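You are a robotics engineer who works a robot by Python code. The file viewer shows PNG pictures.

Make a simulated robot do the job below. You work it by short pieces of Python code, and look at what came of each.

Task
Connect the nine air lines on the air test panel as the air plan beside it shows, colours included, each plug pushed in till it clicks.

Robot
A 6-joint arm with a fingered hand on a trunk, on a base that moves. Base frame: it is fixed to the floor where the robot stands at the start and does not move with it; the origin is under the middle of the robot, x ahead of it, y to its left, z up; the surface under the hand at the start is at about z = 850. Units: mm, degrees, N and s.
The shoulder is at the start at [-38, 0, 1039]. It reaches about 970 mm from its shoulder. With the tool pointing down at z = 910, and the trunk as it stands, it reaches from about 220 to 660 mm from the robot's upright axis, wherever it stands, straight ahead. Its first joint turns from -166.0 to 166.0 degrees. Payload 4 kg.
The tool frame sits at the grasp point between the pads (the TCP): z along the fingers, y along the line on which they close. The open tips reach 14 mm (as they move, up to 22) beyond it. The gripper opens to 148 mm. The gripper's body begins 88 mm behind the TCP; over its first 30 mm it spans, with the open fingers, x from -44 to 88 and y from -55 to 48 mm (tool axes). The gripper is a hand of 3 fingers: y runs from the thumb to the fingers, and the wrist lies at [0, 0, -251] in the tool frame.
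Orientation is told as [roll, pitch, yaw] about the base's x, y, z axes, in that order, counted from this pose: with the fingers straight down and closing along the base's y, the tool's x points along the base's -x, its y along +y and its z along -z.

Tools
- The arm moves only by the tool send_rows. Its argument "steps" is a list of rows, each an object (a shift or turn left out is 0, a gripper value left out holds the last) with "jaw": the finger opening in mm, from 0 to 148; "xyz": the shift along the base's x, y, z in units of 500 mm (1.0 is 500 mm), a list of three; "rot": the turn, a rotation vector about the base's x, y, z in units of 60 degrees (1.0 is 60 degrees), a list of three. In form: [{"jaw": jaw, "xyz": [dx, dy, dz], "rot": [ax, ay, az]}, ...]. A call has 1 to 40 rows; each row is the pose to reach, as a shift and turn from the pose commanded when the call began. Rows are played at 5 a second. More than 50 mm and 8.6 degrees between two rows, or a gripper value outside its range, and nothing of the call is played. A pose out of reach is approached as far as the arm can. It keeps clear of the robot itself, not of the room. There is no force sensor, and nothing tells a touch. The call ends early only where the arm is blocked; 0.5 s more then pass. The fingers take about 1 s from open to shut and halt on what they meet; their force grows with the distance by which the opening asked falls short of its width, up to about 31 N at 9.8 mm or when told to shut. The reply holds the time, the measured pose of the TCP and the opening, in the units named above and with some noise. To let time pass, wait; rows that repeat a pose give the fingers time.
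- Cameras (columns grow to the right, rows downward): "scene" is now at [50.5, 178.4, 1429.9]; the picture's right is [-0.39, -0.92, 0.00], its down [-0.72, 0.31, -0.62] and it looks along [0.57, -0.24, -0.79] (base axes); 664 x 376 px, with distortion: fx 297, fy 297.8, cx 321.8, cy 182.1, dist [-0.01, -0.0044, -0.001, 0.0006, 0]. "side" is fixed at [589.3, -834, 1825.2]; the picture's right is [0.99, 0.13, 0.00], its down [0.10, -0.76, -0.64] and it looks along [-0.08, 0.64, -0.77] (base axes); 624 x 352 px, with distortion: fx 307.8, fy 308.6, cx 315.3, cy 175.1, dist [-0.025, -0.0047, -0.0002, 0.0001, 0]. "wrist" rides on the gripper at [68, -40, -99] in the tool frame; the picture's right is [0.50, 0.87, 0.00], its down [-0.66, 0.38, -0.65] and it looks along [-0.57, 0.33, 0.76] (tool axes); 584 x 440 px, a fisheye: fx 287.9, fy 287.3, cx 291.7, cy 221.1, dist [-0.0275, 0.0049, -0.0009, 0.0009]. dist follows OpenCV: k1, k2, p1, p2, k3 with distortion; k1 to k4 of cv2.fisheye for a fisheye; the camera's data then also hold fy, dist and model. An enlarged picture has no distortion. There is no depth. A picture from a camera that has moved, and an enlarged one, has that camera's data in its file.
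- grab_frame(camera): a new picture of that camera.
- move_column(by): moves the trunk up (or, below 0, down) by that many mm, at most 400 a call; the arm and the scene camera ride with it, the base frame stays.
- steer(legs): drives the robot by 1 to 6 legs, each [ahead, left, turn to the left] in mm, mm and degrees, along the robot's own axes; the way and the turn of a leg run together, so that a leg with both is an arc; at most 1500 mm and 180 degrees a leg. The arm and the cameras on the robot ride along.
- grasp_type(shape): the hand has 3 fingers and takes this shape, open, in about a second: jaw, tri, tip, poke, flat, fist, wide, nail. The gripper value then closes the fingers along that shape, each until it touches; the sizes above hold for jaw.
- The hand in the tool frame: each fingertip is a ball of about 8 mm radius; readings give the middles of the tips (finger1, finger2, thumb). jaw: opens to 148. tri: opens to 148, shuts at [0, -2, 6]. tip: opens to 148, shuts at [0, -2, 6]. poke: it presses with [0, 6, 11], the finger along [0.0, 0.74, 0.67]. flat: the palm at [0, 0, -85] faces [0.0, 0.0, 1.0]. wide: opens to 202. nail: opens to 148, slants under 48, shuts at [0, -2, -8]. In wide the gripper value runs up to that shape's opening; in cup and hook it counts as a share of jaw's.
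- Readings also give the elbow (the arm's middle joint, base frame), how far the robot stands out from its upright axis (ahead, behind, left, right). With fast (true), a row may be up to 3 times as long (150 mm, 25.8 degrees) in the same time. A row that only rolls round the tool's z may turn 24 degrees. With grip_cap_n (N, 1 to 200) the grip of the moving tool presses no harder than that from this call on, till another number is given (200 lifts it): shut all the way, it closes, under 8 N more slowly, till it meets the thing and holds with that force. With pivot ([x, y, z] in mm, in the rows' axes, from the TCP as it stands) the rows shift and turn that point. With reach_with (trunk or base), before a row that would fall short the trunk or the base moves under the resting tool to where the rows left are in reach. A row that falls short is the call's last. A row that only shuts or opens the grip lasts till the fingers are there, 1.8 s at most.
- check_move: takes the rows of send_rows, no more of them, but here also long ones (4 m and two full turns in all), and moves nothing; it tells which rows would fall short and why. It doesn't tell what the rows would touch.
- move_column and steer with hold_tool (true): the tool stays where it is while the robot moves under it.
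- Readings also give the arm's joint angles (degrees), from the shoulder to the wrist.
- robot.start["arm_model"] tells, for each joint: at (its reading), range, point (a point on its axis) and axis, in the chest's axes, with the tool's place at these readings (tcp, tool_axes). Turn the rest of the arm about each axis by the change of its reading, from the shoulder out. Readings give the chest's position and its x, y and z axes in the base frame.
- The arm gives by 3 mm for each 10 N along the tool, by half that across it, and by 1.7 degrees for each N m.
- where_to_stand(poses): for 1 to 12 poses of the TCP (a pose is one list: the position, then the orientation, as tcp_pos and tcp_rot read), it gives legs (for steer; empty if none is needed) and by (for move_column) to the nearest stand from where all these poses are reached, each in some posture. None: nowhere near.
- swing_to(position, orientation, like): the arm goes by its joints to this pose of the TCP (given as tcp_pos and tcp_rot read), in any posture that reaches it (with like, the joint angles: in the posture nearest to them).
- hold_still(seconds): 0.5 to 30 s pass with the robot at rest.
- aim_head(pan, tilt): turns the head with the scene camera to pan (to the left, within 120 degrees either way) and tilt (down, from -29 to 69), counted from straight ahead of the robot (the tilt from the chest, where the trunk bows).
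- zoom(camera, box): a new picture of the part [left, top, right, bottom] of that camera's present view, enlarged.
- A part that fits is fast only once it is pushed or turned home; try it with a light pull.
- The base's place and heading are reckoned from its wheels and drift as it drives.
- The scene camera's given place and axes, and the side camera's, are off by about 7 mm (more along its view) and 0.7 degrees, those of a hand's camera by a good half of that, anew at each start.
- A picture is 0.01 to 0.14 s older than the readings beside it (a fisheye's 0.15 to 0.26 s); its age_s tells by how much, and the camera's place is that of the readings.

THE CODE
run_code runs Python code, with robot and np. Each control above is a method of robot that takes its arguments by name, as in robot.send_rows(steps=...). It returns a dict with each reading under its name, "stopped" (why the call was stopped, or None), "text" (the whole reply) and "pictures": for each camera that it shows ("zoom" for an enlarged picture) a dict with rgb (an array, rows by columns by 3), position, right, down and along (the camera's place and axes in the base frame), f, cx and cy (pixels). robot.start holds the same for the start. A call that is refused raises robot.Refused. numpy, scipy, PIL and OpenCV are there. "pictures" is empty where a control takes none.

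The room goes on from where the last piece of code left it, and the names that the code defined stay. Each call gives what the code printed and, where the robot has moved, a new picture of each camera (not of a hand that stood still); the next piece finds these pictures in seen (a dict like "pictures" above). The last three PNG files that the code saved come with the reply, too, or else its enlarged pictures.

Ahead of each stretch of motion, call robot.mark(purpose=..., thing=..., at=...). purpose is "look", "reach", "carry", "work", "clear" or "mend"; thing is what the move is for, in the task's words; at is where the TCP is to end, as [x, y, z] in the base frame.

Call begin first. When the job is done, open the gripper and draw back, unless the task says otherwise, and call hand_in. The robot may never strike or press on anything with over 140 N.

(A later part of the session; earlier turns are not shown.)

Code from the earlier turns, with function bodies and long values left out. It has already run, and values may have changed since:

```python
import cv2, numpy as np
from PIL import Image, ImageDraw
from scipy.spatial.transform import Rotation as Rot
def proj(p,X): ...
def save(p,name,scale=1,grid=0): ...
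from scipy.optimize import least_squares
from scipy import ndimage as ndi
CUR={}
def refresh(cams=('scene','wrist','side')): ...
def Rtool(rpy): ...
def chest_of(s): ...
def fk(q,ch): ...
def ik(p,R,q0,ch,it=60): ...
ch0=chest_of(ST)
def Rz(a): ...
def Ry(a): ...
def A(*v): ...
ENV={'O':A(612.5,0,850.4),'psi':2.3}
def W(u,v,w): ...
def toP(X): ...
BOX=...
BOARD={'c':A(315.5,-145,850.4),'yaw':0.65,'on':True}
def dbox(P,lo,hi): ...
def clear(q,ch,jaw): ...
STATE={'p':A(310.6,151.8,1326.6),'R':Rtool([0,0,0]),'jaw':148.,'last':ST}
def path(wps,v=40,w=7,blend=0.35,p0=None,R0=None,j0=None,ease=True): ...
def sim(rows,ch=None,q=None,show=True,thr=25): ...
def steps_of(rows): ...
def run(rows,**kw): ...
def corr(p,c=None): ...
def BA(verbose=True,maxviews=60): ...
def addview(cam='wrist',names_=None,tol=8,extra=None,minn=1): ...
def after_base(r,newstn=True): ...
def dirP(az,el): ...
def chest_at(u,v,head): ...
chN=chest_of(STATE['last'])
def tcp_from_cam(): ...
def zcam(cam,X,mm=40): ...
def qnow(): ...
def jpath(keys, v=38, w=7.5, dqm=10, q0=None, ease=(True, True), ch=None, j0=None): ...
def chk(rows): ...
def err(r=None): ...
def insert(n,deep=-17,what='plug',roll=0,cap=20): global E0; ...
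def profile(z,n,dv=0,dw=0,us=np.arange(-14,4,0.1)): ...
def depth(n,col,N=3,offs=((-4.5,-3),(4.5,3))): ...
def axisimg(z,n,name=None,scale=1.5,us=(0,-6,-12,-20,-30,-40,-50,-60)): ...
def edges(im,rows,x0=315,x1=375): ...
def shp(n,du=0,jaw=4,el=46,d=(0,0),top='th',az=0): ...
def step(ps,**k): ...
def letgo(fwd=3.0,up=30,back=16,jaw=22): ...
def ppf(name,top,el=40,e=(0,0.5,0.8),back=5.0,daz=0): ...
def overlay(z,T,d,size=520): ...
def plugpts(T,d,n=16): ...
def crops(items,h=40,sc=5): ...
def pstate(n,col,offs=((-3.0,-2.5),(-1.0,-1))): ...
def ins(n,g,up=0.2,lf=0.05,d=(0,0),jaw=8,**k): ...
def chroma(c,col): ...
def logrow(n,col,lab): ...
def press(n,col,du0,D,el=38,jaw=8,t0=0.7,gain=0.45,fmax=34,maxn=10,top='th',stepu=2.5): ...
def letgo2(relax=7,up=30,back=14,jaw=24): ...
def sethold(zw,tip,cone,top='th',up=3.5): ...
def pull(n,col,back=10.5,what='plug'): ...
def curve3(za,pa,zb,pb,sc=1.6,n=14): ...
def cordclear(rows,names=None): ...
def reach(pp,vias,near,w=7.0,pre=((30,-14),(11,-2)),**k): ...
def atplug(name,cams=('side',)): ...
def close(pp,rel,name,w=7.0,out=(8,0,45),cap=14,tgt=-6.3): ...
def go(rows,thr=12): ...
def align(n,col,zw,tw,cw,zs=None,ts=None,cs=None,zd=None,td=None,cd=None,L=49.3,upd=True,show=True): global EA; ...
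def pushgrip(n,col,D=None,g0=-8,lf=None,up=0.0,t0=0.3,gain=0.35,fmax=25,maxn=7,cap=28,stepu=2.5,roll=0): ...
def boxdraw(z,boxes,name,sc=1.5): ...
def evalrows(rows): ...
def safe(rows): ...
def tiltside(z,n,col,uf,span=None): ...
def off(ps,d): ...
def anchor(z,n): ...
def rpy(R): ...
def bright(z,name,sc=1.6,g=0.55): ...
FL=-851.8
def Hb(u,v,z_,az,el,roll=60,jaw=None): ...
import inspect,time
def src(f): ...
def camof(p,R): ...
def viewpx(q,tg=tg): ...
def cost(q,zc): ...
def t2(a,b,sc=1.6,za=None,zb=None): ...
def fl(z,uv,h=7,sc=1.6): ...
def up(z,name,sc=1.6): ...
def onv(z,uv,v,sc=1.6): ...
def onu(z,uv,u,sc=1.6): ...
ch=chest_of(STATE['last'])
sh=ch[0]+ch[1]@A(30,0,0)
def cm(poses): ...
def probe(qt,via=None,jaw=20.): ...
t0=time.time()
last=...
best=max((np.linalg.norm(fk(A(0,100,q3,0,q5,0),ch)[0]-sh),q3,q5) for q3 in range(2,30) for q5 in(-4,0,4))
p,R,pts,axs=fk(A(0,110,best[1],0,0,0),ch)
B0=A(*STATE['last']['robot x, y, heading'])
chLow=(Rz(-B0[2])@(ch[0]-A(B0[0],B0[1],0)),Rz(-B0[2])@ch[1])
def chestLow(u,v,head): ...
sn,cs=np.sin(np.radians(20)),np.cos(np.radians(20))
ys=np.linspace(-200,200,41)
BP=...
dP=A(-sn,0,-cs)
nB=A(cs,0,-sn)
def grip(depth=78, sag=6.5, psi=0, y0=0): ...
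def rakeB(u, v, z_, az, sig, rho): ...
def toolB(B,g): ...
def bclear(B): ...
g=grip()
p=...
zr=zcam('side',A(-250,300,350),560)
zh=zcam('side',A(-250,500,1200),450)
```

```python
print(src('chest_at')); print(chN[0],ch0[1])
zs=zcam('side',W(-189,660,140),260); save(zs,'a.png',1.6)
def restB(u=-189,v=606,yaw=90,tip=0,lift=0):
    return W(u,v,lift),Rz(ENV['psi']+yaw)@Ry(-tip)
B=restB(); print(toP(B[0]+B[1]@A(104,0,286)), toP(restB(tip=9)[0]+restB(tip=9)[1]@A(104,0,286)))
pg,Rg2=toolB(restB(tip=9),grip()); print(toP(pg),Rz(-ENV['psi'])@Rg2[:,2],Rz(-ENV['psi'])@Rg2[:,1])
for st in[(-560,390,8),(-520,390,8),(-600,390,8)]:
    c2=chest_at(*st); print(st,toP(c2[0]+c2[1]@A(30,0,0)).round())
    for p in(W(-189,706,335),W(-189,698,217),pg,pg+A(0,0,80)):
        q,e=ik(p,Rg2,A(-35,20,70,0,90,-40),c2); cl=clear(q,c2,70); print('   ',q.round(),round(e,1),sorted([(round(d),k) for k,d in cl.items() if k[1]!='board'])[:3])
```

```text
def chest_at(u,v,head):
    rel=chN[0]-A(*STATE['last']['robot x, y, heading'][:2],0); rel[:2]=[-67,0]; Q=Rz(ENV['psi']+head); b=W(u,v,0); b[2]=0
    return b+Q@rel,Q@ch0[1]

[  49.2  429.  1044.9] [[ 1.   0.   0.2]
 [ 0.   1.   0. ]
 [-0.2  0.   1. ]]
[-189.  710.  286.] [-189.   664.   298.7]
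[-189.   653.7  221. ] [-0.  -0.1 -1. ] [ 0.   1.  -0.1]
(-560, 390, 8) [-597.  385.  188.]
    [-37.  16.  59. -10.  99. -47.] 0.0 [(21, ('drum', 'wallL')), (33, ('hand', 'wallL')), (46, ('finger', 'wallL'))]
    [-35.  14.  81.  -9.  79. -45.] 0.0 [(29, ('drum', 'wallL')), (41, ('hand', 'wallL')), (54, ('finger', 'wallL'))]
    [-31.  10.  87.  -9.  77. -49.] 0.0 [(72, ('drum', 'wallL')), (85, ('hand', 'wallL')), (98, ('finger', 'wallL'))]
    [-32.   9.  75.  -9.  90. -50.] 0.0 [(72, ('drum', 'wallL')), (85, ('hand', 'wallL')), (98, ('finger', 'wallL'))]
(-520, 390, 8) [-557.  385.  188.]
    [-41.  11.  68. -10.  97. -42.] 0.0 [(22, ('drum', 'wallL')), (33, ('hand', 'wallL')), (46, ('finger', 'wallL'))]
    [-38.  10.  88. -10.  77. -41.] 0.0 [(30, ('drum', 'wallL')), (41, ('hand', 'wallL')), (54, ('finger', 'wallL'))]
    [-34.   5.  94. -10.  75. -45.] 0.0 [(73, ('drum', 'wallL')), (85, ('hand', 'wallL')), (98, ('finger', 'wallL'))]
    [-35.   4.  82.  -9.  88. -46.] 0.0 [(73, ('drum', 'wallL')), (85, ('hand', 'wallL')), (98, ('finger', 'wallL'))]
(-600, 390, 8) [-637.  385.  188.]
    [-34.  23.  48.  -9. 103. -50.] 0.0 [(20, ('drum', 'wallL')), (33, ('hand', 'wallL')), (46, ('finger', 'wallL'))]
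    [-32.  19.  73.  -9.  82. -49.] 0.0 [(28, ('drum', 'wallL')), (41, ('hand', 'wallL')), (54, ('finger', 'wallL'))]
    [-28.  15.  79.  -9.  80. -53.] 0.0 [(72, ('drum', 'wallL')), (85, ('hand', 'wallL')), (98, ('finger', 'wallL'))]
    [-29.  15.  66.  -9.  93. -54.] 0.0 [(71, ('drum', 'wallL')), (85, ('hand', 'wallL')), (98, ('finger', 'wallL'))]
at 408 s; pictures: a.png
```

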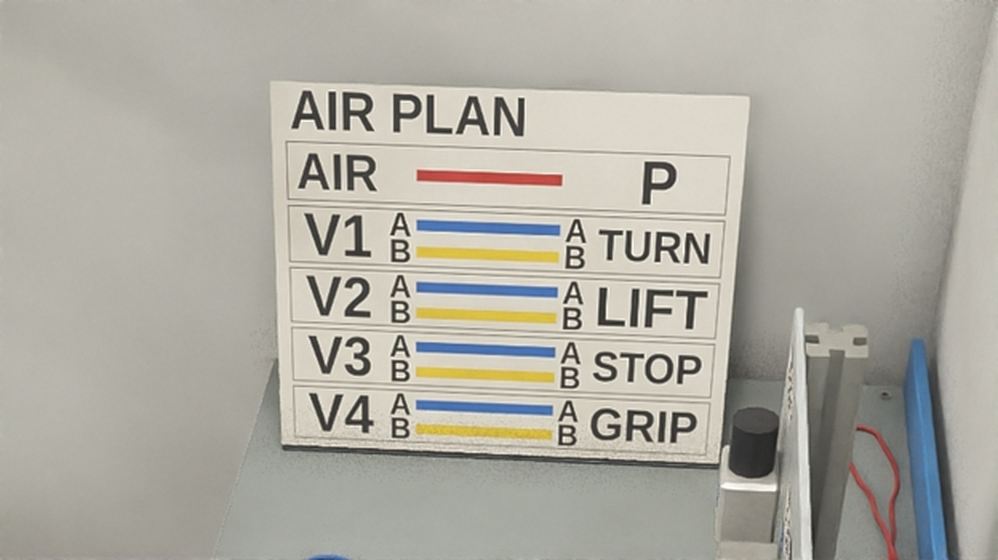

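```python
robot.mark(purpose='mend',thing='plan board, as a scraper for the fallen yellow line',at=W(-189,706,335).tolist())
r=robot.move_column(by=190); after_base(r,newstn=False); print(r['joint angles'])
ch=chest_of(r); STP=(-610,388,8); c2=chest_at(*STP)
qR,e=ik(W(-189,704,338),Rg2,A(-35,20,70,0,90,-40),c2); print(qR.round(),e)
rows,qs=jpath([(A(20,35,95,-50,20,-55),60),(A(-5,15,72,-20,80,-52),70),(qR,80)]); s=sim(rows,thr=60)
for q in qs[::3]: print(q.round(),toP(fk(q,ch)[0]).round())
print(robot.check_move(steps=steps_of(rows[:40]))['text'][:200])
```

```text
{'t': 410.7, 'stopped': None, 'tcp_pos': [195.1, 190.0, 570.1], 'tcp_rot': [22.3, -47.0, 20.0], 'robot x, y, heading': [-303.4, 322.6, 0.6], 'chest position': [-369.3, 324.9, 1045.7], 'chest axes': [[0.9833, 0.0081, -0.1816], [-0.0082, 1.0, 0.0], [0.1816, 0.0015, 0.9834]], 'trunk travel left (down, up)': [-190.0, 127.0], 'stands out': [530.0, 310.0, 366.0, 352.0]}
[32.0, 73.4, 0.0, 84.0, -90.4, -55.2, -52.8]
[-33.  25.  43.  -9. 105. -51.] 0.00038219938218804955
30 rows; ik err 0.0 max dq 9 limit margin 10 min|q5| 0 q [-33.1  25.2  43.3  -9.5 105.5 -51.5] [(-27, 'hand-table', 6), (-24, 'finger-table', 8), (-19, 'tip-table', 9), (23, 'cam-table', 7), (33, 'drum-table', 4)]
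[ 32.  71.  85. -89. -52. -53.] [-404.  195. -276.]
[ 30.  60.  91. -77. -32. -54.] [-368.  119. -224.]
[ 26.  48.  94. -65.  -9. -55.] [-348.   60. -137.]
[ 20.  36.  95. -51.  18. -55.] [-362.   49.  -31.]
[ 14.  27.  91. -39.  41. -54.] [-372.   93.   69.]
[  7.  20.  85. -31.  57. -53.] [-370.  161.  155.]
[  1.  16.  78. -24.  71. -52.] [-374.  244.  228.]
[ -8.  15.  69. -18.  84. -52.] [-384.  340.  280.]
[-17.  17.  60. -14.  95. -52.] [-400.  442.  317.]
[-28.  22.  49. -10. 103. -52.] [-420.  548.  339.]
every row is in reach
fingertips at the last pose, as now bent (base frame): [[131.0, 603.0, 1184.0], [186.0, 596.0, 1184.0], [152.0, 550.0, 1188.0]]
at 411 s; pictures: scene, wrist, side
```

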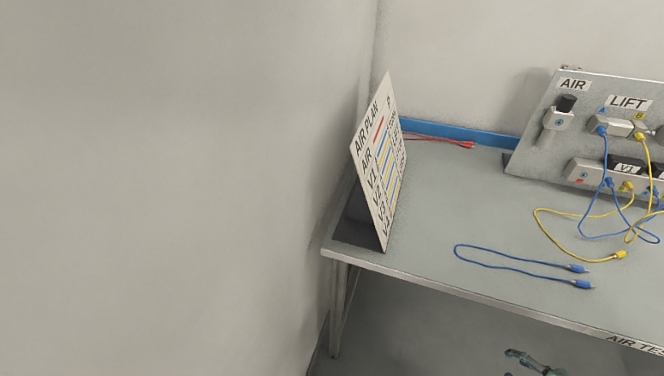

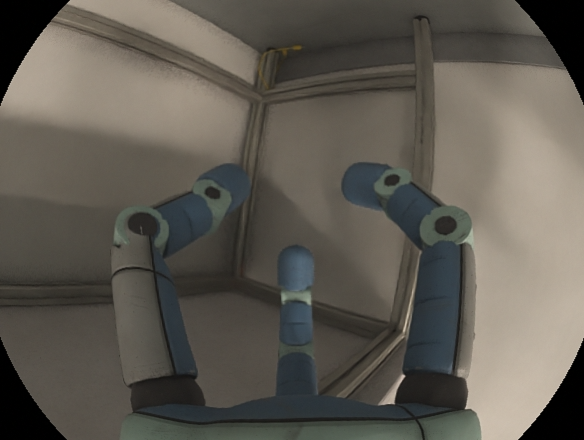

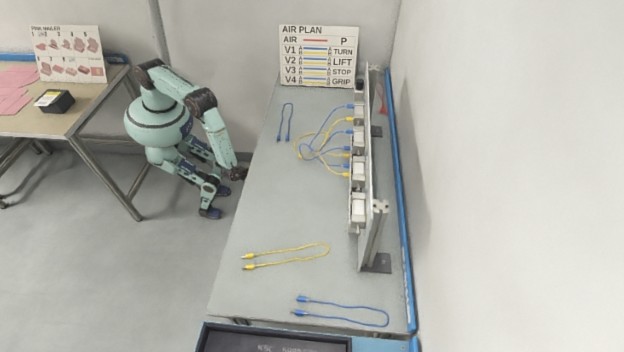

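```python
rows,qs=jpath([(A(27,58,104,-60,-5,-53),52),(A(18,33,112,-32,38,-52),60),(A(-3,12,82,-16,82,-52),70),(qR,80)]); s=sim(rows,thr=70)
for q in qs[::3]: print(q.round(),toP(fk(q,ch)[0]).round())
print(robot.check_move(steps=steps_of(rows[:40]))['text'][:200])
```

```text
34 rows; ik err 0.0 max dq 8 limit margin 10 min|q5| 1 q [-33.1  25.2  43.3  -9.5 105.5 -51.5] [(47, 'finger-table', 16), (59, 'tip-table', 17)]
[ 32.  73.  86. -89. -52. -53.] [-414.  201. -288.]
[ 30.  68.  94. -77. -33. -53.] [-446.  161. -312.]
[ 28.  61. 102. -65. -13. -53.] [-496.  123. -300.]
[ 25.  51. 107. -51.   9. -53.] [-537.   96. -234.]
[ 20.  37. 112. -36.  30. -52.] [-564.  113. -128.]
[ 14.  27. 109. -27.  49. -52.] [-555.  155.  -28.]
[  9.  20. 101. -22.  62. -52.] [-507.  194.   65.]
[  3.  14.  92. -19.  73. -52.] [-467.  244.  156.]
[ -4.  12.  81. -16.  83. -52.] [-440.  314.  237.]
[-13.  13.  68. -13.  93. -52.] [-427.  406.  298.]
[-24.  18.  55. -10. 101. -52.] [-427.  510.  337.]
[-33.  25.  43.  -9. 105. -51.] [-431.  602.  339.]
every row is in reach
fingertips at the last pose, as now bent (base frame): [[131.0, 603.0, 1184.0], [186.0, 596.0, 1184.0], [152.0, 550.0, 1188.0]]
at 411 s; pictures: scene, wrist, side
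```

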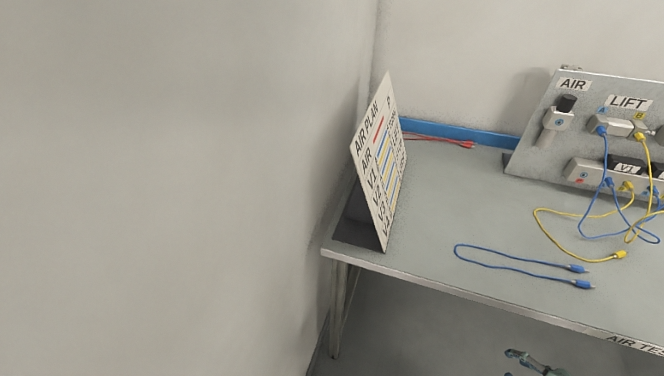

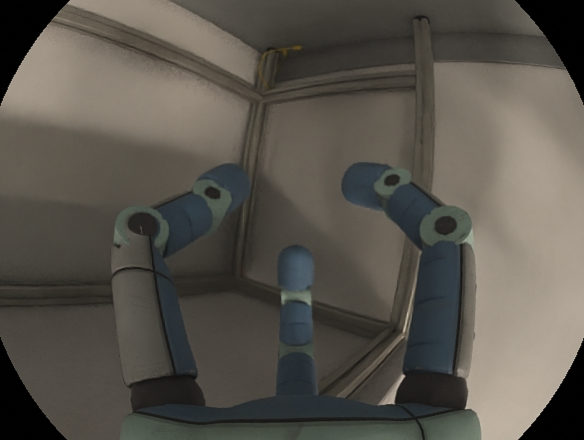

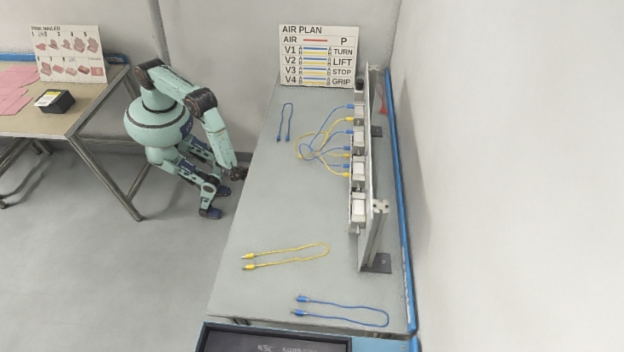

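```python
qR2=qR+A(5,0,0,0,0,0)
rows,qs=jpath([(A(27,58,104,-60,-5,-53),52),(A(18,33,112,-32,38,-52),60),(A(-3,12,82,-16,82,-52),70),(qR2,80)],v=42,w=8); s=sim(rows,thr=40); safe(rows)
run(rows); print(STATE['last']['joint angles'])
def basepan():
    b=STATE['last']['robot x, y, heading']; p=toP(A(b[0],b[1],0)); return A(p[0],p[1],b[2]-ENV['psi'])
def legto(u,v,h):
    b=basepan(); dh=h-b[2]; d=Rz(-(b[2]+dh/2))@A(u-b[0],v-b[1],0); k=1 if abs(dh)<1e-3 else np.radians(dh/2)/np.sin(np.radians(dh/2)); return [float(d[0]*k),float(d[1]*k),float(dh)]
lg=legto(*STP); print(lg)
r=robot.steer(legs=[lg]); after_base(r); print(basepan())
r=robot.aim_head(pan=5,tilt=44); STATE['last']=r
refresh(); addview('scene'); addview('wrist'); BA(); print(basepan())
```

```text
30 rows; ik err 0.0 max dq 8 limit margin 10 min|q5| 2 q [-28.1  25.2  43.3  -9.5 105.5 -51.5] []
t 417.2 stopped None tcp [173.9, 543.6, 1186.0] [-5.4, 0.3, -12.7] err [-2.8  1.1 -1.4] [ 0.1  0.5 -0.3] open 79.3
[-28.3, 24.8, 0.0, 44.4, -9.2, 105.1, -50.9]
[294.06189412392985, 8.59619167702912, 10.260350465813794]
{'t': 419.6, 'stopped': None, 'tcp_pos': [425.5, 664.2, 1185.6], 'tcp_rot': [-5.3, 0.0, -2.3], 'robot x, y, heading': [-4.3, 361.6, 10.8], 'chest position': [-68.6, 350.4, 1045.8], 'chest axes': [[0.9655, 0.1863, -0.1821], [-0.1895, 0.9819, 0.0], [0.1788, 0.0344, 0.9833]], 'trunk travel left (down, up)': [-192.0, 125.0], 'stands out': [556.0, 310.0, 366.0, 260.0]}
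[-602.2  388.7    7.9]
scene rings []
wrist rings []
cost 45.3 n 185 worst [('TL', 2, 2.8), ('Y4a', 2, 1.8), ('Y1b', 10, 1.5)] wrist [-1.83 -5.08 -8.95 -0.03  0.1   0.04] sta [616.55   3.39   2.86] oz 851.8 rows 73.0 213.3 last e [ 0.  0.  0. -0.  0. -0.]
[-601.8  388.8    7.9]
at 421 s; pictures: scene, wrist, side, 1656_zoom.png, 1657_zoom.png, 1658_zoom.png
```

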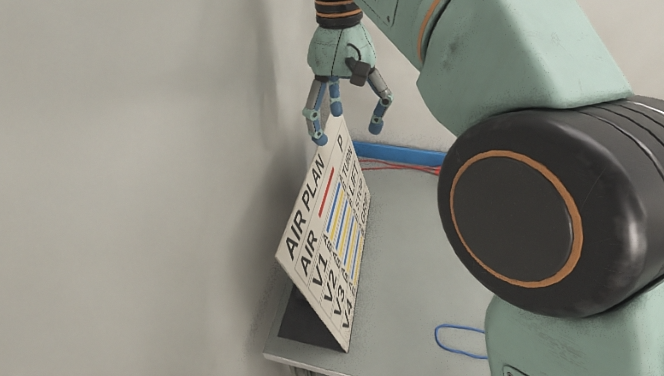

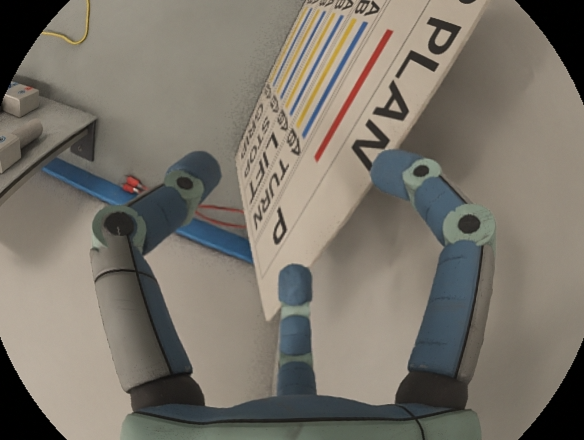

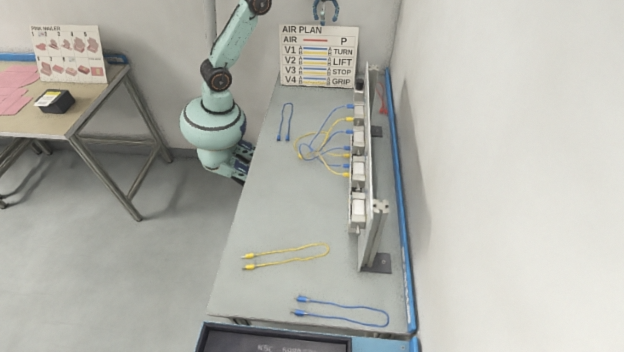

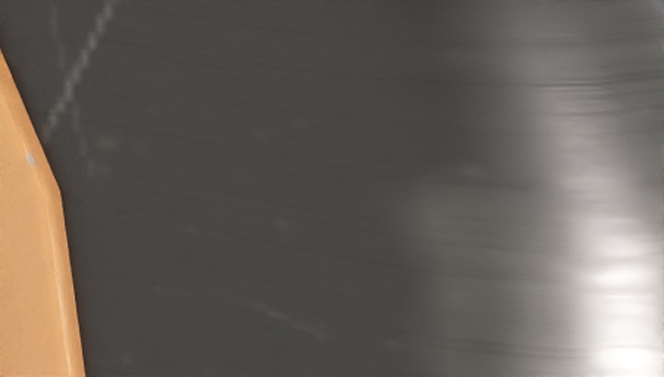

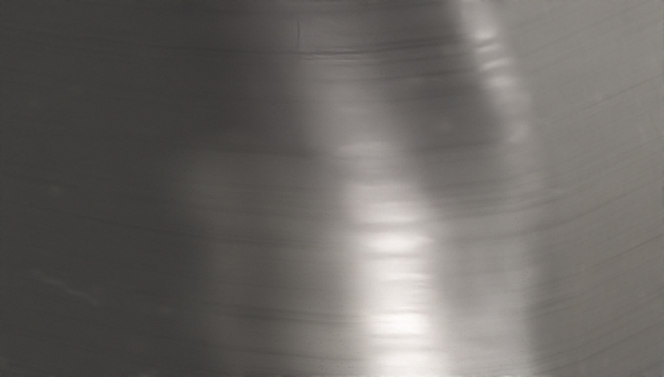

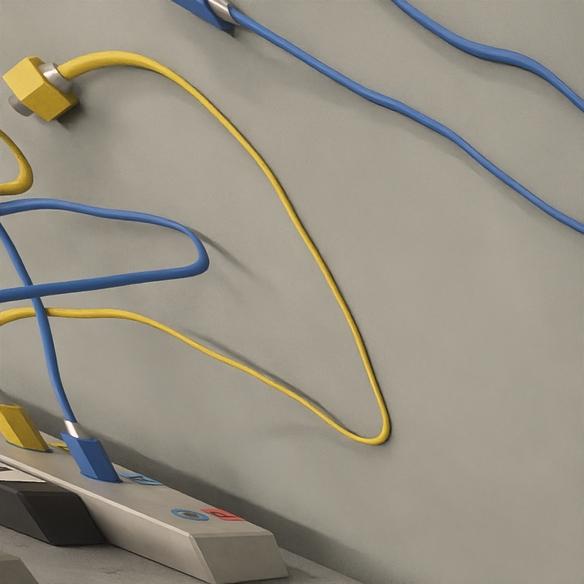

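```python
def bcorners(B): return {n:B[0]+B[1]@A(*x) for n,x in dict(TN=(104,200,286),TF=(104,-200,286),BN=(0,200,0),BF=(0,-200,0),RN=(132,200,0),RF=(132,-200,0)).items()}
cn=bcorners(restB()); print({k:toP(v).round() for k,v in cn.items()})
ZZ={}; ims=[]
for cam,n in[('scene','TN'),('scene','BN'),('scene','RN'),('scene','BF'),('wrist','TF'),('wrist','BF')]:
    z=zcam(cam,cn[n],40); ZZ[cam,n]=z; uv=proj(z,cn[n])[0]; ims.append((z,uv)); print(cam,n,uv.round(1),z['f'])
crops(ims,h=60,sc=3)
```

```text
{'TN': array([-389.,  710.,  286.]), 'TF': array([ 11., 710., 286.]), 'BN': array([-389.,  606.,    0.]), 'BF': array([ 11., 606.,   0.]), 'RN': array([-389.,  738.,    0.]), 'RF': array([ 11., 738.,   0.])}
scene TN [331.1 187.1] 1771.7
scene BN [331.5 186.5] 2901.7
scene RN [333.5 187.2] 2981.2
scene BF [333.6 190.1] 3874.7
wrist TF [305.9 268.8] 1812.9
wrist BF [298.8 297.8] 2178.6
at 421 s; pictures: cr.png
```

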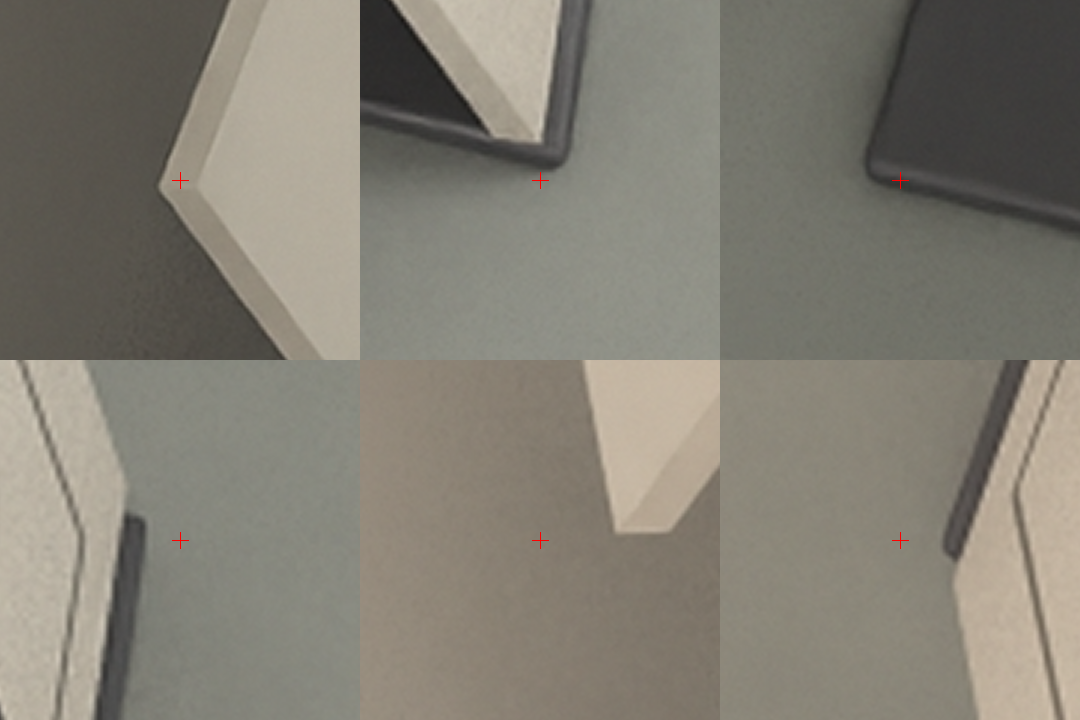

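```python
Tn,Rn=tcp_from_cam() if False else (np.array(STATE['last']['tcp_pos']),Rtool(STATE['last']['tcp_rot']))
z=zcam('scene',Tn+Rn@A(0,0,-50),85); sc=1.6
im=Image.fromarray(z['rgb']).resize((int(664*sc),int(z['rgb'].shape[0]*sc)),Image.LANCZOS); d=ImageDraw.Draw(im)
for P,c in[([(0,0,-85),(0,0,0)],'red'),([(30,-30,-85),(30,30,-85)],'lime'),([(30,0,-85),(30,0,-60)],'lime'),([(30,10,-85),(30,10,-60)],'lime')]:
    uv=(proj(z,np.array([Tn+Rn@A(*x) for x in P]))+.5)*sc; d.line([tuple(x) for x in uv],fill=c)
im.save('a.png'); print(toP(Tn),toP(z['position']))
z=zcam('side',Tn+Rn@A(0,0,-40),85); save(z,'b.png',1.6)
```

```text
[-157.7  669.6  334. ] [-567.9  610.3  597.8]
at 421 s; pictures: a.png, b.png
```

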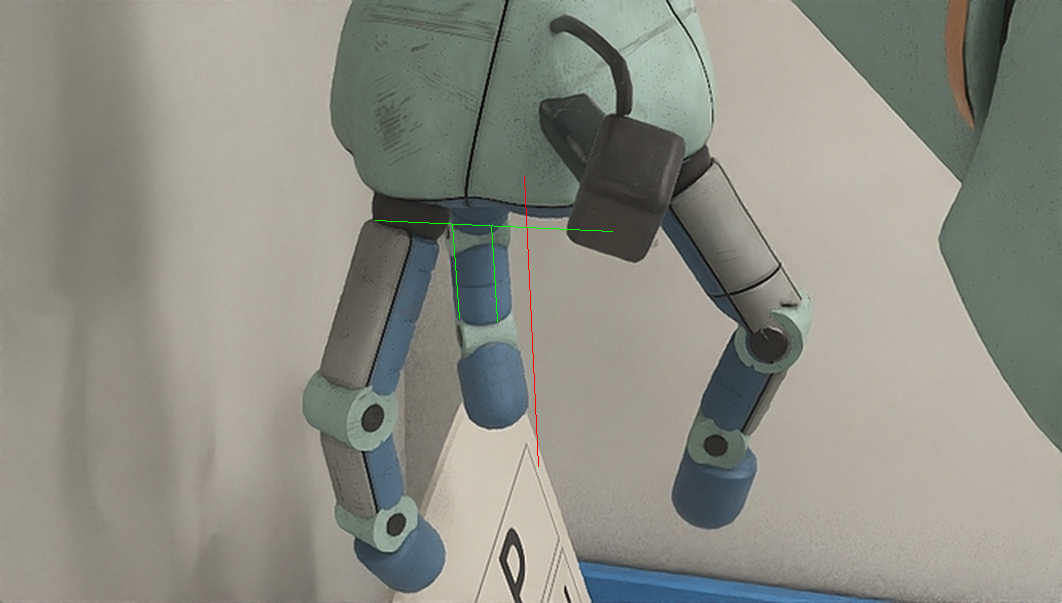

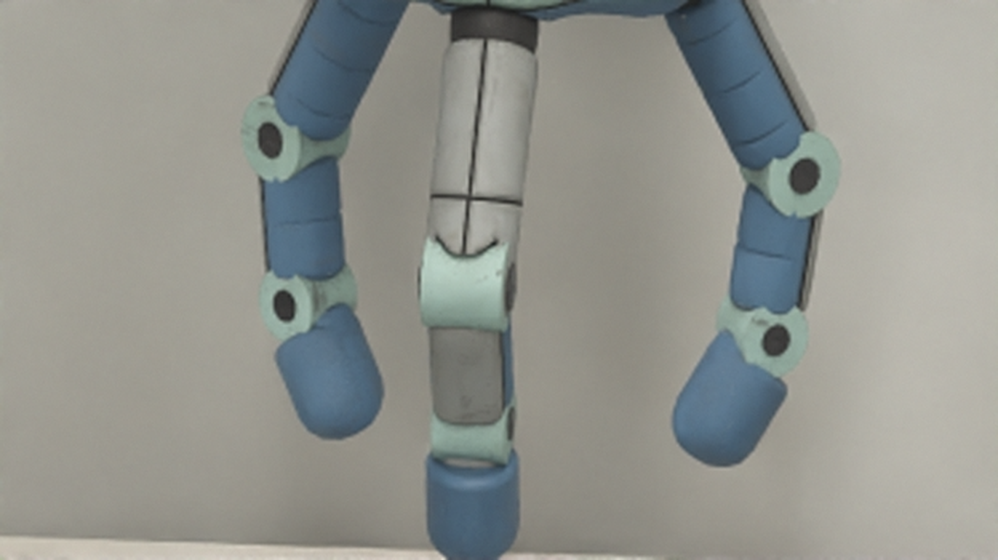

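```python
BOARD['on']=False; ch=chest_of(STATE['last'])
rb=lambda tip=0,lift=0:restB(-189,607,90.7,tip,lift)
top=rb()[0]+rb()[1]@A(106,0,286)
Re=toolB(rb(),grip(70,19))[1]; pe=top+Re@A(0,4,70)
pc,Rc_=toolB(rb(7),grip(80,9))
print(toP(pe),toP(pc))
rows=path([(pe-Re[:,2]*98,Re,80),(pe,Re,80,22)],v=30,blend=0.3); s=sim(rows,thr=30); safe(rows)
robot.mark(purpose='mend',thing='plan board, as a scraper for the fallen yellow line',at=pc.tolist())
run(rows); refresh(); z=zcam('scene',pe+Re@A(0,0,-50),85); save(z,'a.png',1.6)
```

```text
[-190.3  715.8  215.9] [-189.7  662.   217.2]
8 rows; ik err 0.0 max dq 5 limit margin 12 min|q5| 79 q [-32.   19.6  73.   -6.4  79.2 -49.8] [(24, 'drum-wallL', 3), (29, 'hand-wallL', 3)]
t 422.7 stopped None tcp [392.7, 709.1, 1069.4] [-1.2, -0.2, 3.7] err [2.  0.3 1.7] [-0.2 -0.2  0.1] open 79.4
at 423 s; pictures: scene, wrist, side, a.png
```

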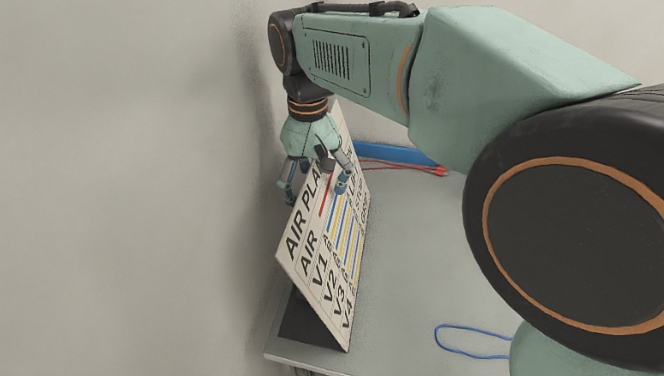

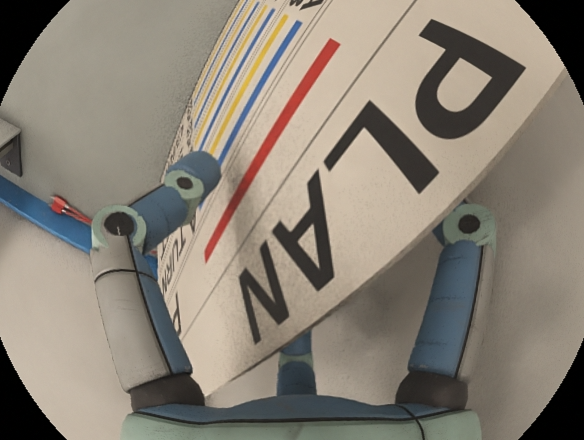

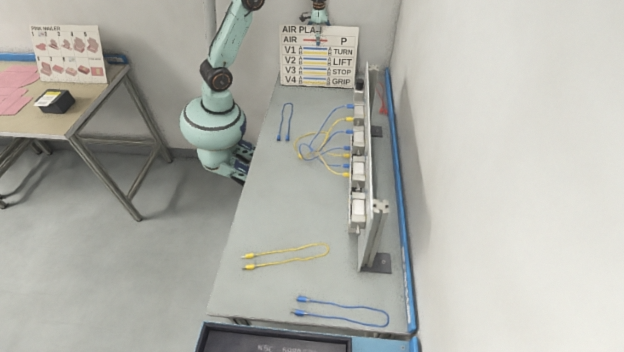

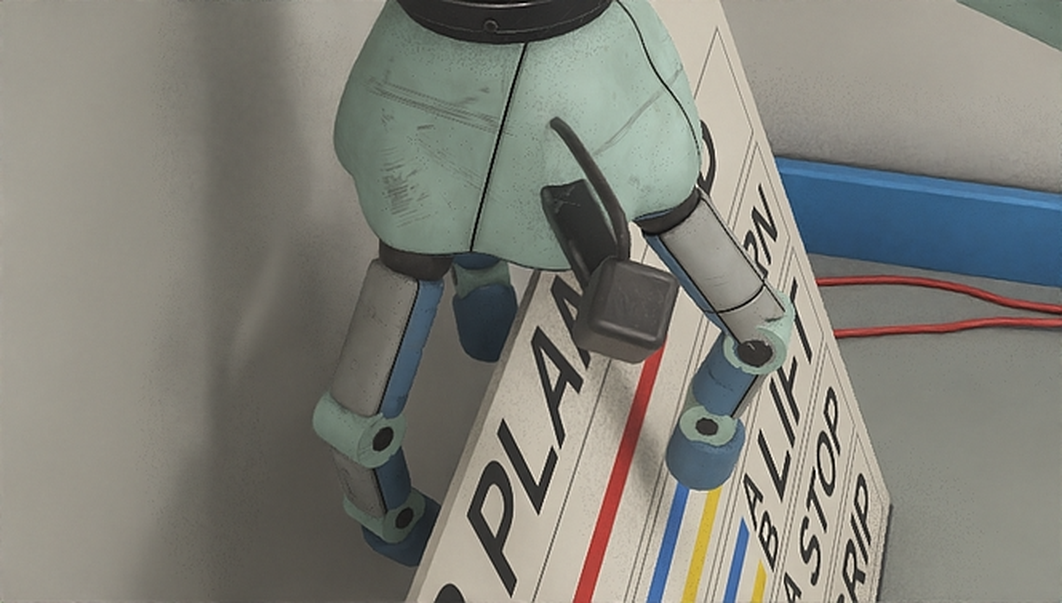

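```python
rows=path([(pc,Rc_,30)],v=11); rows+=[(pc,Rc_,18.)]; safe(rows)
r=run(rows,grip_cap_n=12); print(r['fingertips'])
r=run([(pc,Rc_,0.)],grip_cap_n=40); print(r['fingertips'])
refresh(); z=zcam('scene',pc+Rc_@A(0,0,-50),85); save(z,'a.png',1.6)
```

```text
t 425.0 stopped None tcp [393.1, 656.3, 1071.2] [-3.8, -0.3, 3.8] err [-1.   1.2  2.2] [ 0.2 -0.3  0.2] open 20.2
[[5.9, 3.4, 1.2], [-7.0, 4.2, 0.8], [0.1, -12.0, 2.3]]
t 425.7 stopped None tcp [393.2, 656.0, 1071.1] [-4.1, -0.4, 3.7] err [-0.9  0.9  2.1] [-0.1 -0.4  0.1] open 17.4
[[4.8, 2.9, 0.8], [-5.3, 3.0, 1.2], [-0.1, -10.3, 1.9]]
at 426 s; pictures: scene, wrist, side, a.png
```

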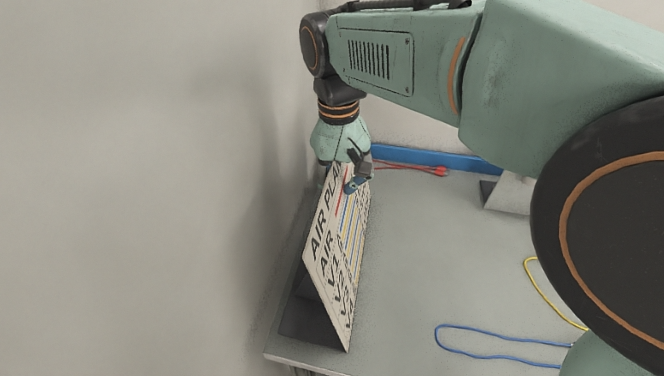

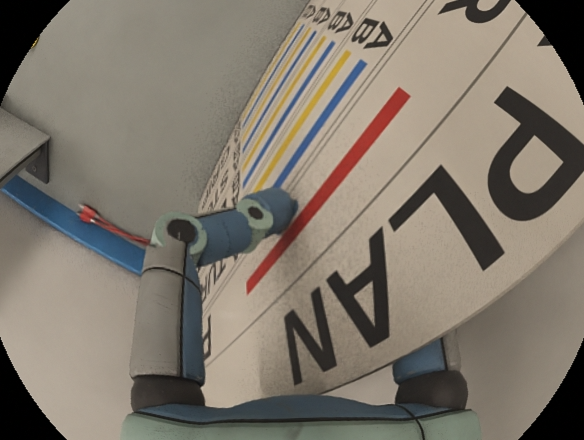

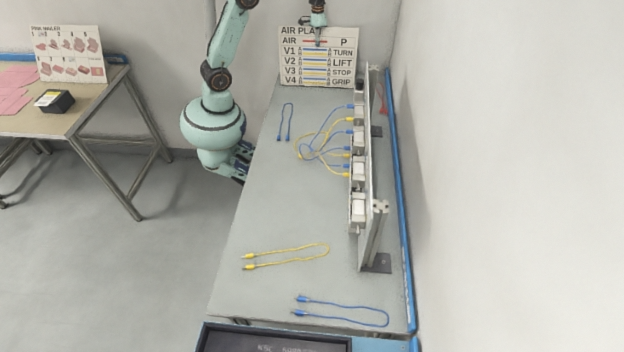

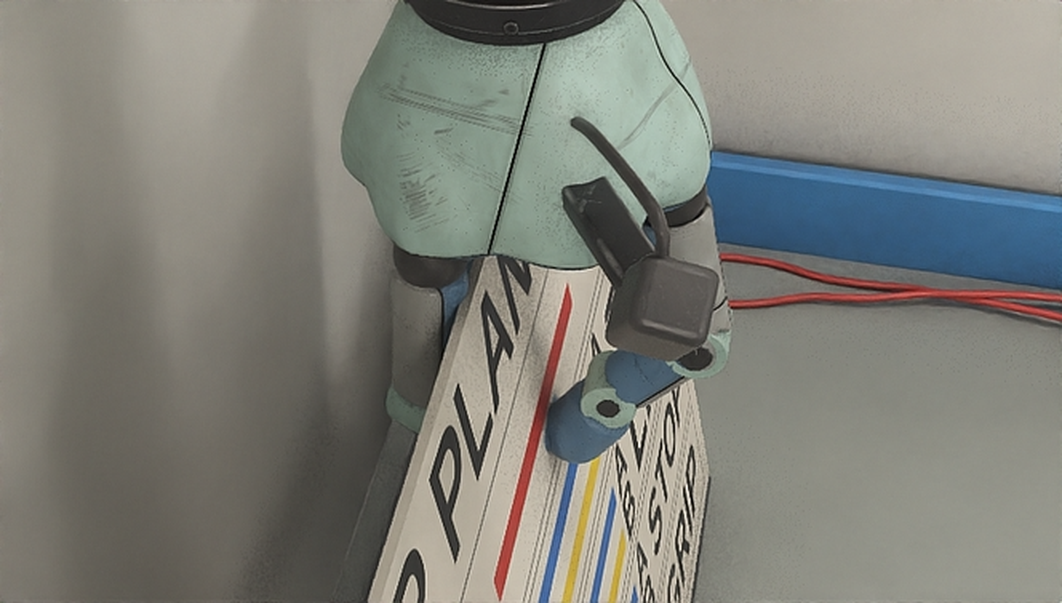

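```python
ET_B=err(); RT_B=np.degrees(Rot.from_matrix(Rtool(STATE['last']['tcp_rot'])@STATE['R'].T).as_rotvec())
# face coordinates: a across (board y), b down the plate from the top edge
def faceP(a,b): a=np.asarray(a,float); b=np.asarray(b,float); return np.stack([(304-b)*sn+1.0,a,(304-b)*cs+0.5],-1)
zs0=zs
cor=np.array([(271,81),(750,97),(282,444)],float); cor=(cor+.5)/1.6-.5
def Bof(x,B): return B[0]+x[:3],Rot.from_rotvec(np.radians(x[3:6])).as_matrix()@B[1]
so=least_squares(lambda x:np.r_[(proj(zs0,(lambda B:B[0]+faceP([200,-200,200],[0,0,300])@B[1].T)(Bof(x,rb())))-cor).ravel(),x[:3]/5,x[3:]/0.5],np.zeros(6)); print(so.x,so.fun[:6]); Bs=Bof(so.x,rb())
aa,bb=np.meshgrid(np.arange(200,-200,-.5),np.arange(0,304,.5)); uv=proj(zs0,Bs[0]+faceP(aa.ravel(),bb.ravel())@Bs[1].T).astype(np.float32).reshape(aa.shape+(2,))
TEX=cv2.remap(zs0['rgb'],uv[...,0],uv[...,1],cv2.INTER_CUBIC); save(TEX,'a.png')
def feat(im):
    im=im.astype(np.float32)+8; L=np.log(im); L=L-np.log(ndi.maximum_filter(ndi.gaussian_filter(im,(1,1,0)),(71,71,1))); return L
def boardfit(cam,B,mask=None,show='b.png',sigs=(8,4,2),prior=(30,10)):
    aa,bb=np.meshgrid(np.arange(200,-200,-1.),np.arange(0,304,1.)); F=faceP(aa.ravel(),bb.ravel()); T=cv2.resize(TEX,(400,304),interpolation=cv2.INTER_AREA)
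    def rect(B):
        X=B[0]+F@B[1].T; uv=proj(cam,X).astype(np.float32).reshape(aa.shape+(2,)); d=X-cam['position']; ok=((d@cam['along'])/np.linalg.norm(d,axis=1)>0.5).reshape(aa.shape)
        h,w=cam['rgb'].shape[:2]; ok&=(uv[...,0]>2)&(uv[...,0]<w-3)&(uv[...,1]>2)&(uv[...,1]<h-3)
        if mask is not None: ok&=cv2.remap(mask.astype(np.float32),uv[...,0],uv[...,1],cv2.INTER_LINEAR)>0.99
        return cv2.remap(cam['rgb'],uv[...,0],uv[...,1],cv2.INTER_LINEAR),ok
    def ft(im,ok):
        L=np.log(im.astype(np.float32)+10); w=ok.astype(np.float32)[...,None]; return L-ndi.gaussian_filter(L*w,(18,18,0))/(ndi.gaussian_filter(w,(18,18,0))+1e-3)
    c0=B[0]+B[1]@faceP(0,80); mk=lambda x:(lambda Q:(c0+x[:3]+Q@(B[0]-c0),Q@B[1]))(Rot.from_rotvec(np.radians(x[3:])).as_matrix()); x=np.zeros(6)
    for sg in sigs:
        _,ok=rect(mk(x)); ok[:6]=ok[-6:]=False; ok[:,:6]=ok[:,-6:]=False; ok[225:,-25:]=False; ok=ndi.binary_erosion(ok,iterations=int(sg)+1); w=ok[...,None]
        Tg=cv2.GaussianBlur((ft(T,ok)*w).astype(np.float32),(0,0),sg); idx=np.where(ok.ravel())[0][::5]
        def f(x):
            im,_=rect(mk(x)); G_=cv2.GaussianBlur((ft(im,ok)*w).astype(np.float32),(0,0),sg); a=G_.reshape(-1,3)[idx]; b=Tg.reshape(-1,3)[idx]
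            return np.r_[(a/a.std()-b/b.std()).ravel(),x[:3]/prior[0],x[3:]/prior[1]]
        def jac(x):
            f0=f(x); return np.stack([(f(x+d)-f0)/d.sum() for d in np.diag([.4,.4,.4,.15,.15,.15])],1)
        so=least_squares(f,x,jac,loss='soft_l1',f_scale=0.5,max_nfev=12); x=so.x
    im,ok=rect(mk(x)); 
    if show: o=im.copy(); o[~ok]=0; e=cv2.Canny(T,80,160)>0; o[e]=(0,255,0); save(o,show,2)
    print('board fit',x.round(1),'rms %.2f'%np.sqrt(np.mean(so.fun**2))); return mk(x)
WM=np.ones((440,584),np.uint8); cv2.fillPoly(WM,[np.array([(120,440),(125,240),(170,208),(235,195),(280,180),(305,205),(290,240),(210,275),(212,390),(385,380),(385,340),(470,310),(480,440)])],0); yy,xx=np.mgrid[:440,:584]; WM[np.hypot(xx-292,yy-221)>305]=0
cw=corr(CUR['wrist'],'wrist'); Bm=boardfit(cw,rb(7),WM)
def inh(B):
    Tn,Rn=tcp_from_cam(); return Rn.T@(B[0]-Tn),Rn.T@B[1]
def showh(H):
    top=H[0]+H[1]@faceP(0,0); d=H[1]@dP; y=H[1]@A(0,1,0); print('top edge',top.round(1),'sag %.1f in-plane %.1f twist %.1f'%(np.degrees(np.arctan2(-d[1],d[2])),np.degrees(np.arcsin(d[0])),np.degrees(np.arcsin(y[1]))),'left corner',(H[0]+H[1]@A(0,200,0)).round(1))
HB=inh(Bm); showh(HB); print(toP(Bm[0]))
```

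```text
[ 3.4  0.2 -3.  -0.1  0.1 -0.1] [-0.3  0.   0.2 -0.1 -0.  -0.1]
board fit [ 3.2 -1.  -0.7 -0.5  0.1 -0.1] rms 0.44
top edge [ -2.2   7.9 -77.5] sag 9.5 in-plane 0.4 twist 0.3 left corner [200.1 -41.7 221.8]
[-186.4  604.    -0.3]
at 426 s; pictures: a.png, b.png
```

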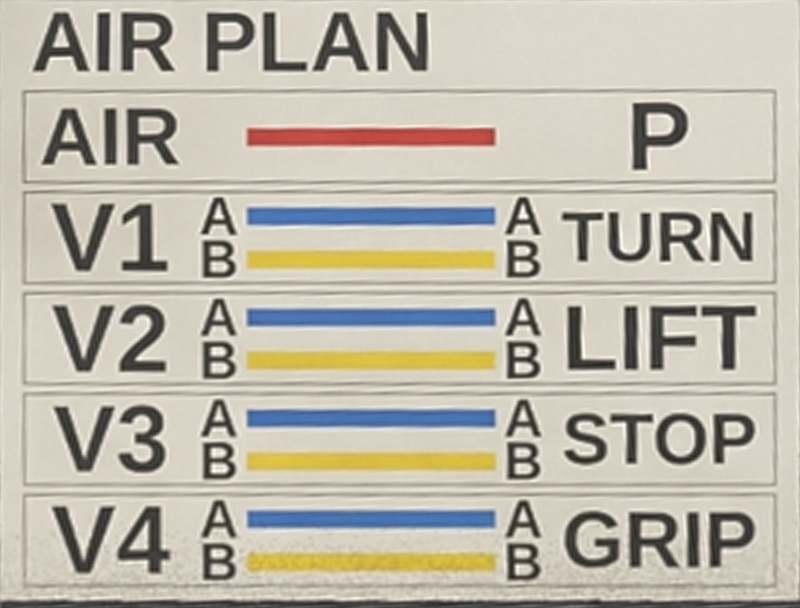

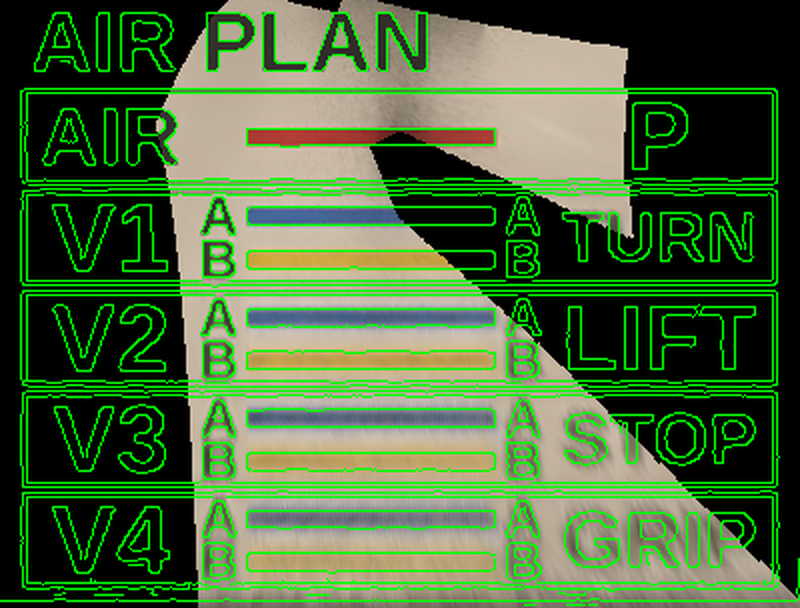

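```python
def bnow(p,R,H=None): H=H or HB; return p+R@H[0],R@H[1]
def tool_for(B,H=None,jaw=0.): H=H or HB; R=B[1]@H[1].T; return (B[0]-R@H[0],R,jaw)
pl=pc+Rz(ENV['psi'])@A(-25,-40,65)
rows=path([(pc+A(0,0,22),Rc_,0,12),(pl,Rc_,0,22)]); s=sim(rows,thr=30); safe(rows)
robot.mark(purpose='mend',thing='plan board, as a scraper for the fallen yellow line',at=pl.tolist())
r=run(rows); print(r['fingertips'], ET_B,RT_B)
time.sleep(0.3); refresh(); Tn,Rn=tcp_from_cam(); Bm=boardfit(corr(CUR['wrist'],'wrist'),bnow(Tn,Rn),WM,sigs=(4,2),show=None); HB=inh(Bm); showh(HB)
```

```text
6 rows; ik err 0.0 max dq 2 limit margin 29 min|q5| 80 q [-26.6   7.5  79.8  -8.   85.6 -55.5] []
t 427.3 stopped None tcp [371.8, 616.3, 1134.3] [-3.8, -0.2, 3.8] err [0.7 2.4 0.3] [ 0.2 -0.2  0.2] open 14.3
[[4.8, 2.9, 0.8], [-4.6, 4.7, 0.3], [0.4, -9.1, 3.0]] [-0.9  0.9  2.1] [-0.1 -0.4  0.1]
board fit [ 2.4  0.9 -4.  -0.1  0.4 -0. ] rms 1.16
top edge [ -5.1   9.1 -73.5] sag 9.5 in-plane 0.8 twist 0.3 left corner [199.  -40.9 224.4]
at 427 s; pictures: scene, wrist, side
```

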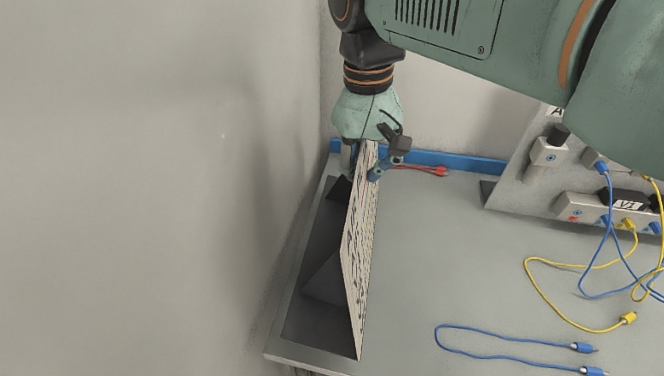

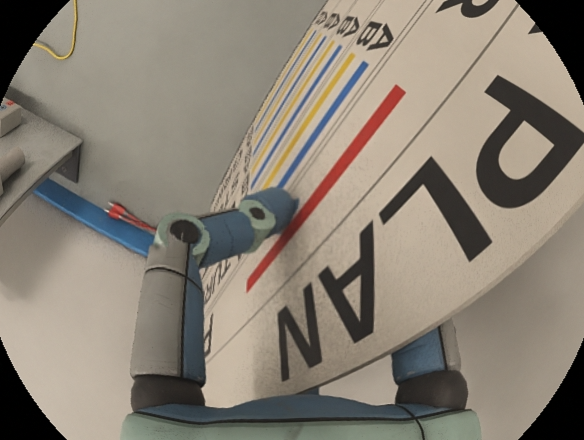

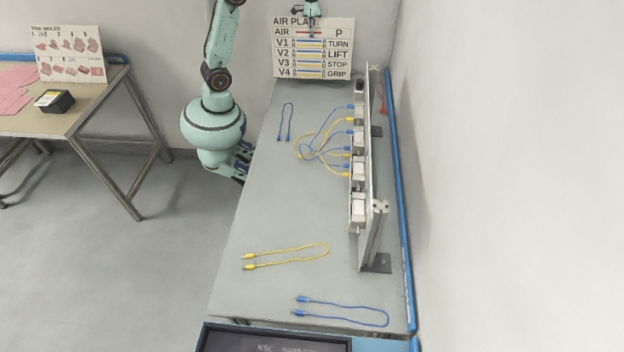

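```python
def seat(show=None,sigs=(8,4,2)):
    global HB
    refresh(('wrist',)); Tn,Rn=tcp_from_cam(); Bm=boardfit(corr(CUR['wrist'],'wrist'),bnow(Tn,Rn),WM,sigs=sigs,show=show); HB=inh(Bm); showh(HB); return Bm
t0=time.time(); Bm=seat(); print(time.time()-t0); Bm=seat('b.png'); print(robot.grab_frame(camera='wrist')['t'])
```

```text
board fit [ -1.8   5.9 -14.4  -0.1   1.    0.7] rms 1.12
top edge [ -4.9  16.  -59.5] sag 9.5 in-plane 1.6 twist -0.4 left corner [203.5 -36.7 235. ]
35.686750173568726
board fit [-0.9 -6.8 17.5  4.4 -0.8 -0.2] rms 0.49
top edge [ -2.1   2.1 -77.3] sag 5.1 in-plane 0.5 twist -0.2 left corner [200.7 -26.9 224.3]
Traceback (most recent call last):
  File "code232", line 4, in <module>
    t0=time.time(); Bm=seat(); print(time.time()-t0); Bm=seat('b.png'); print(robot.grab_frame(camera='wrist')['t'])
                                                                              ~~~~~~~~~~~~~~~~~~~~~~~~~~~~~~~~^^^^^
KeyError: 't'
at 427 s; pictures: b.png
```

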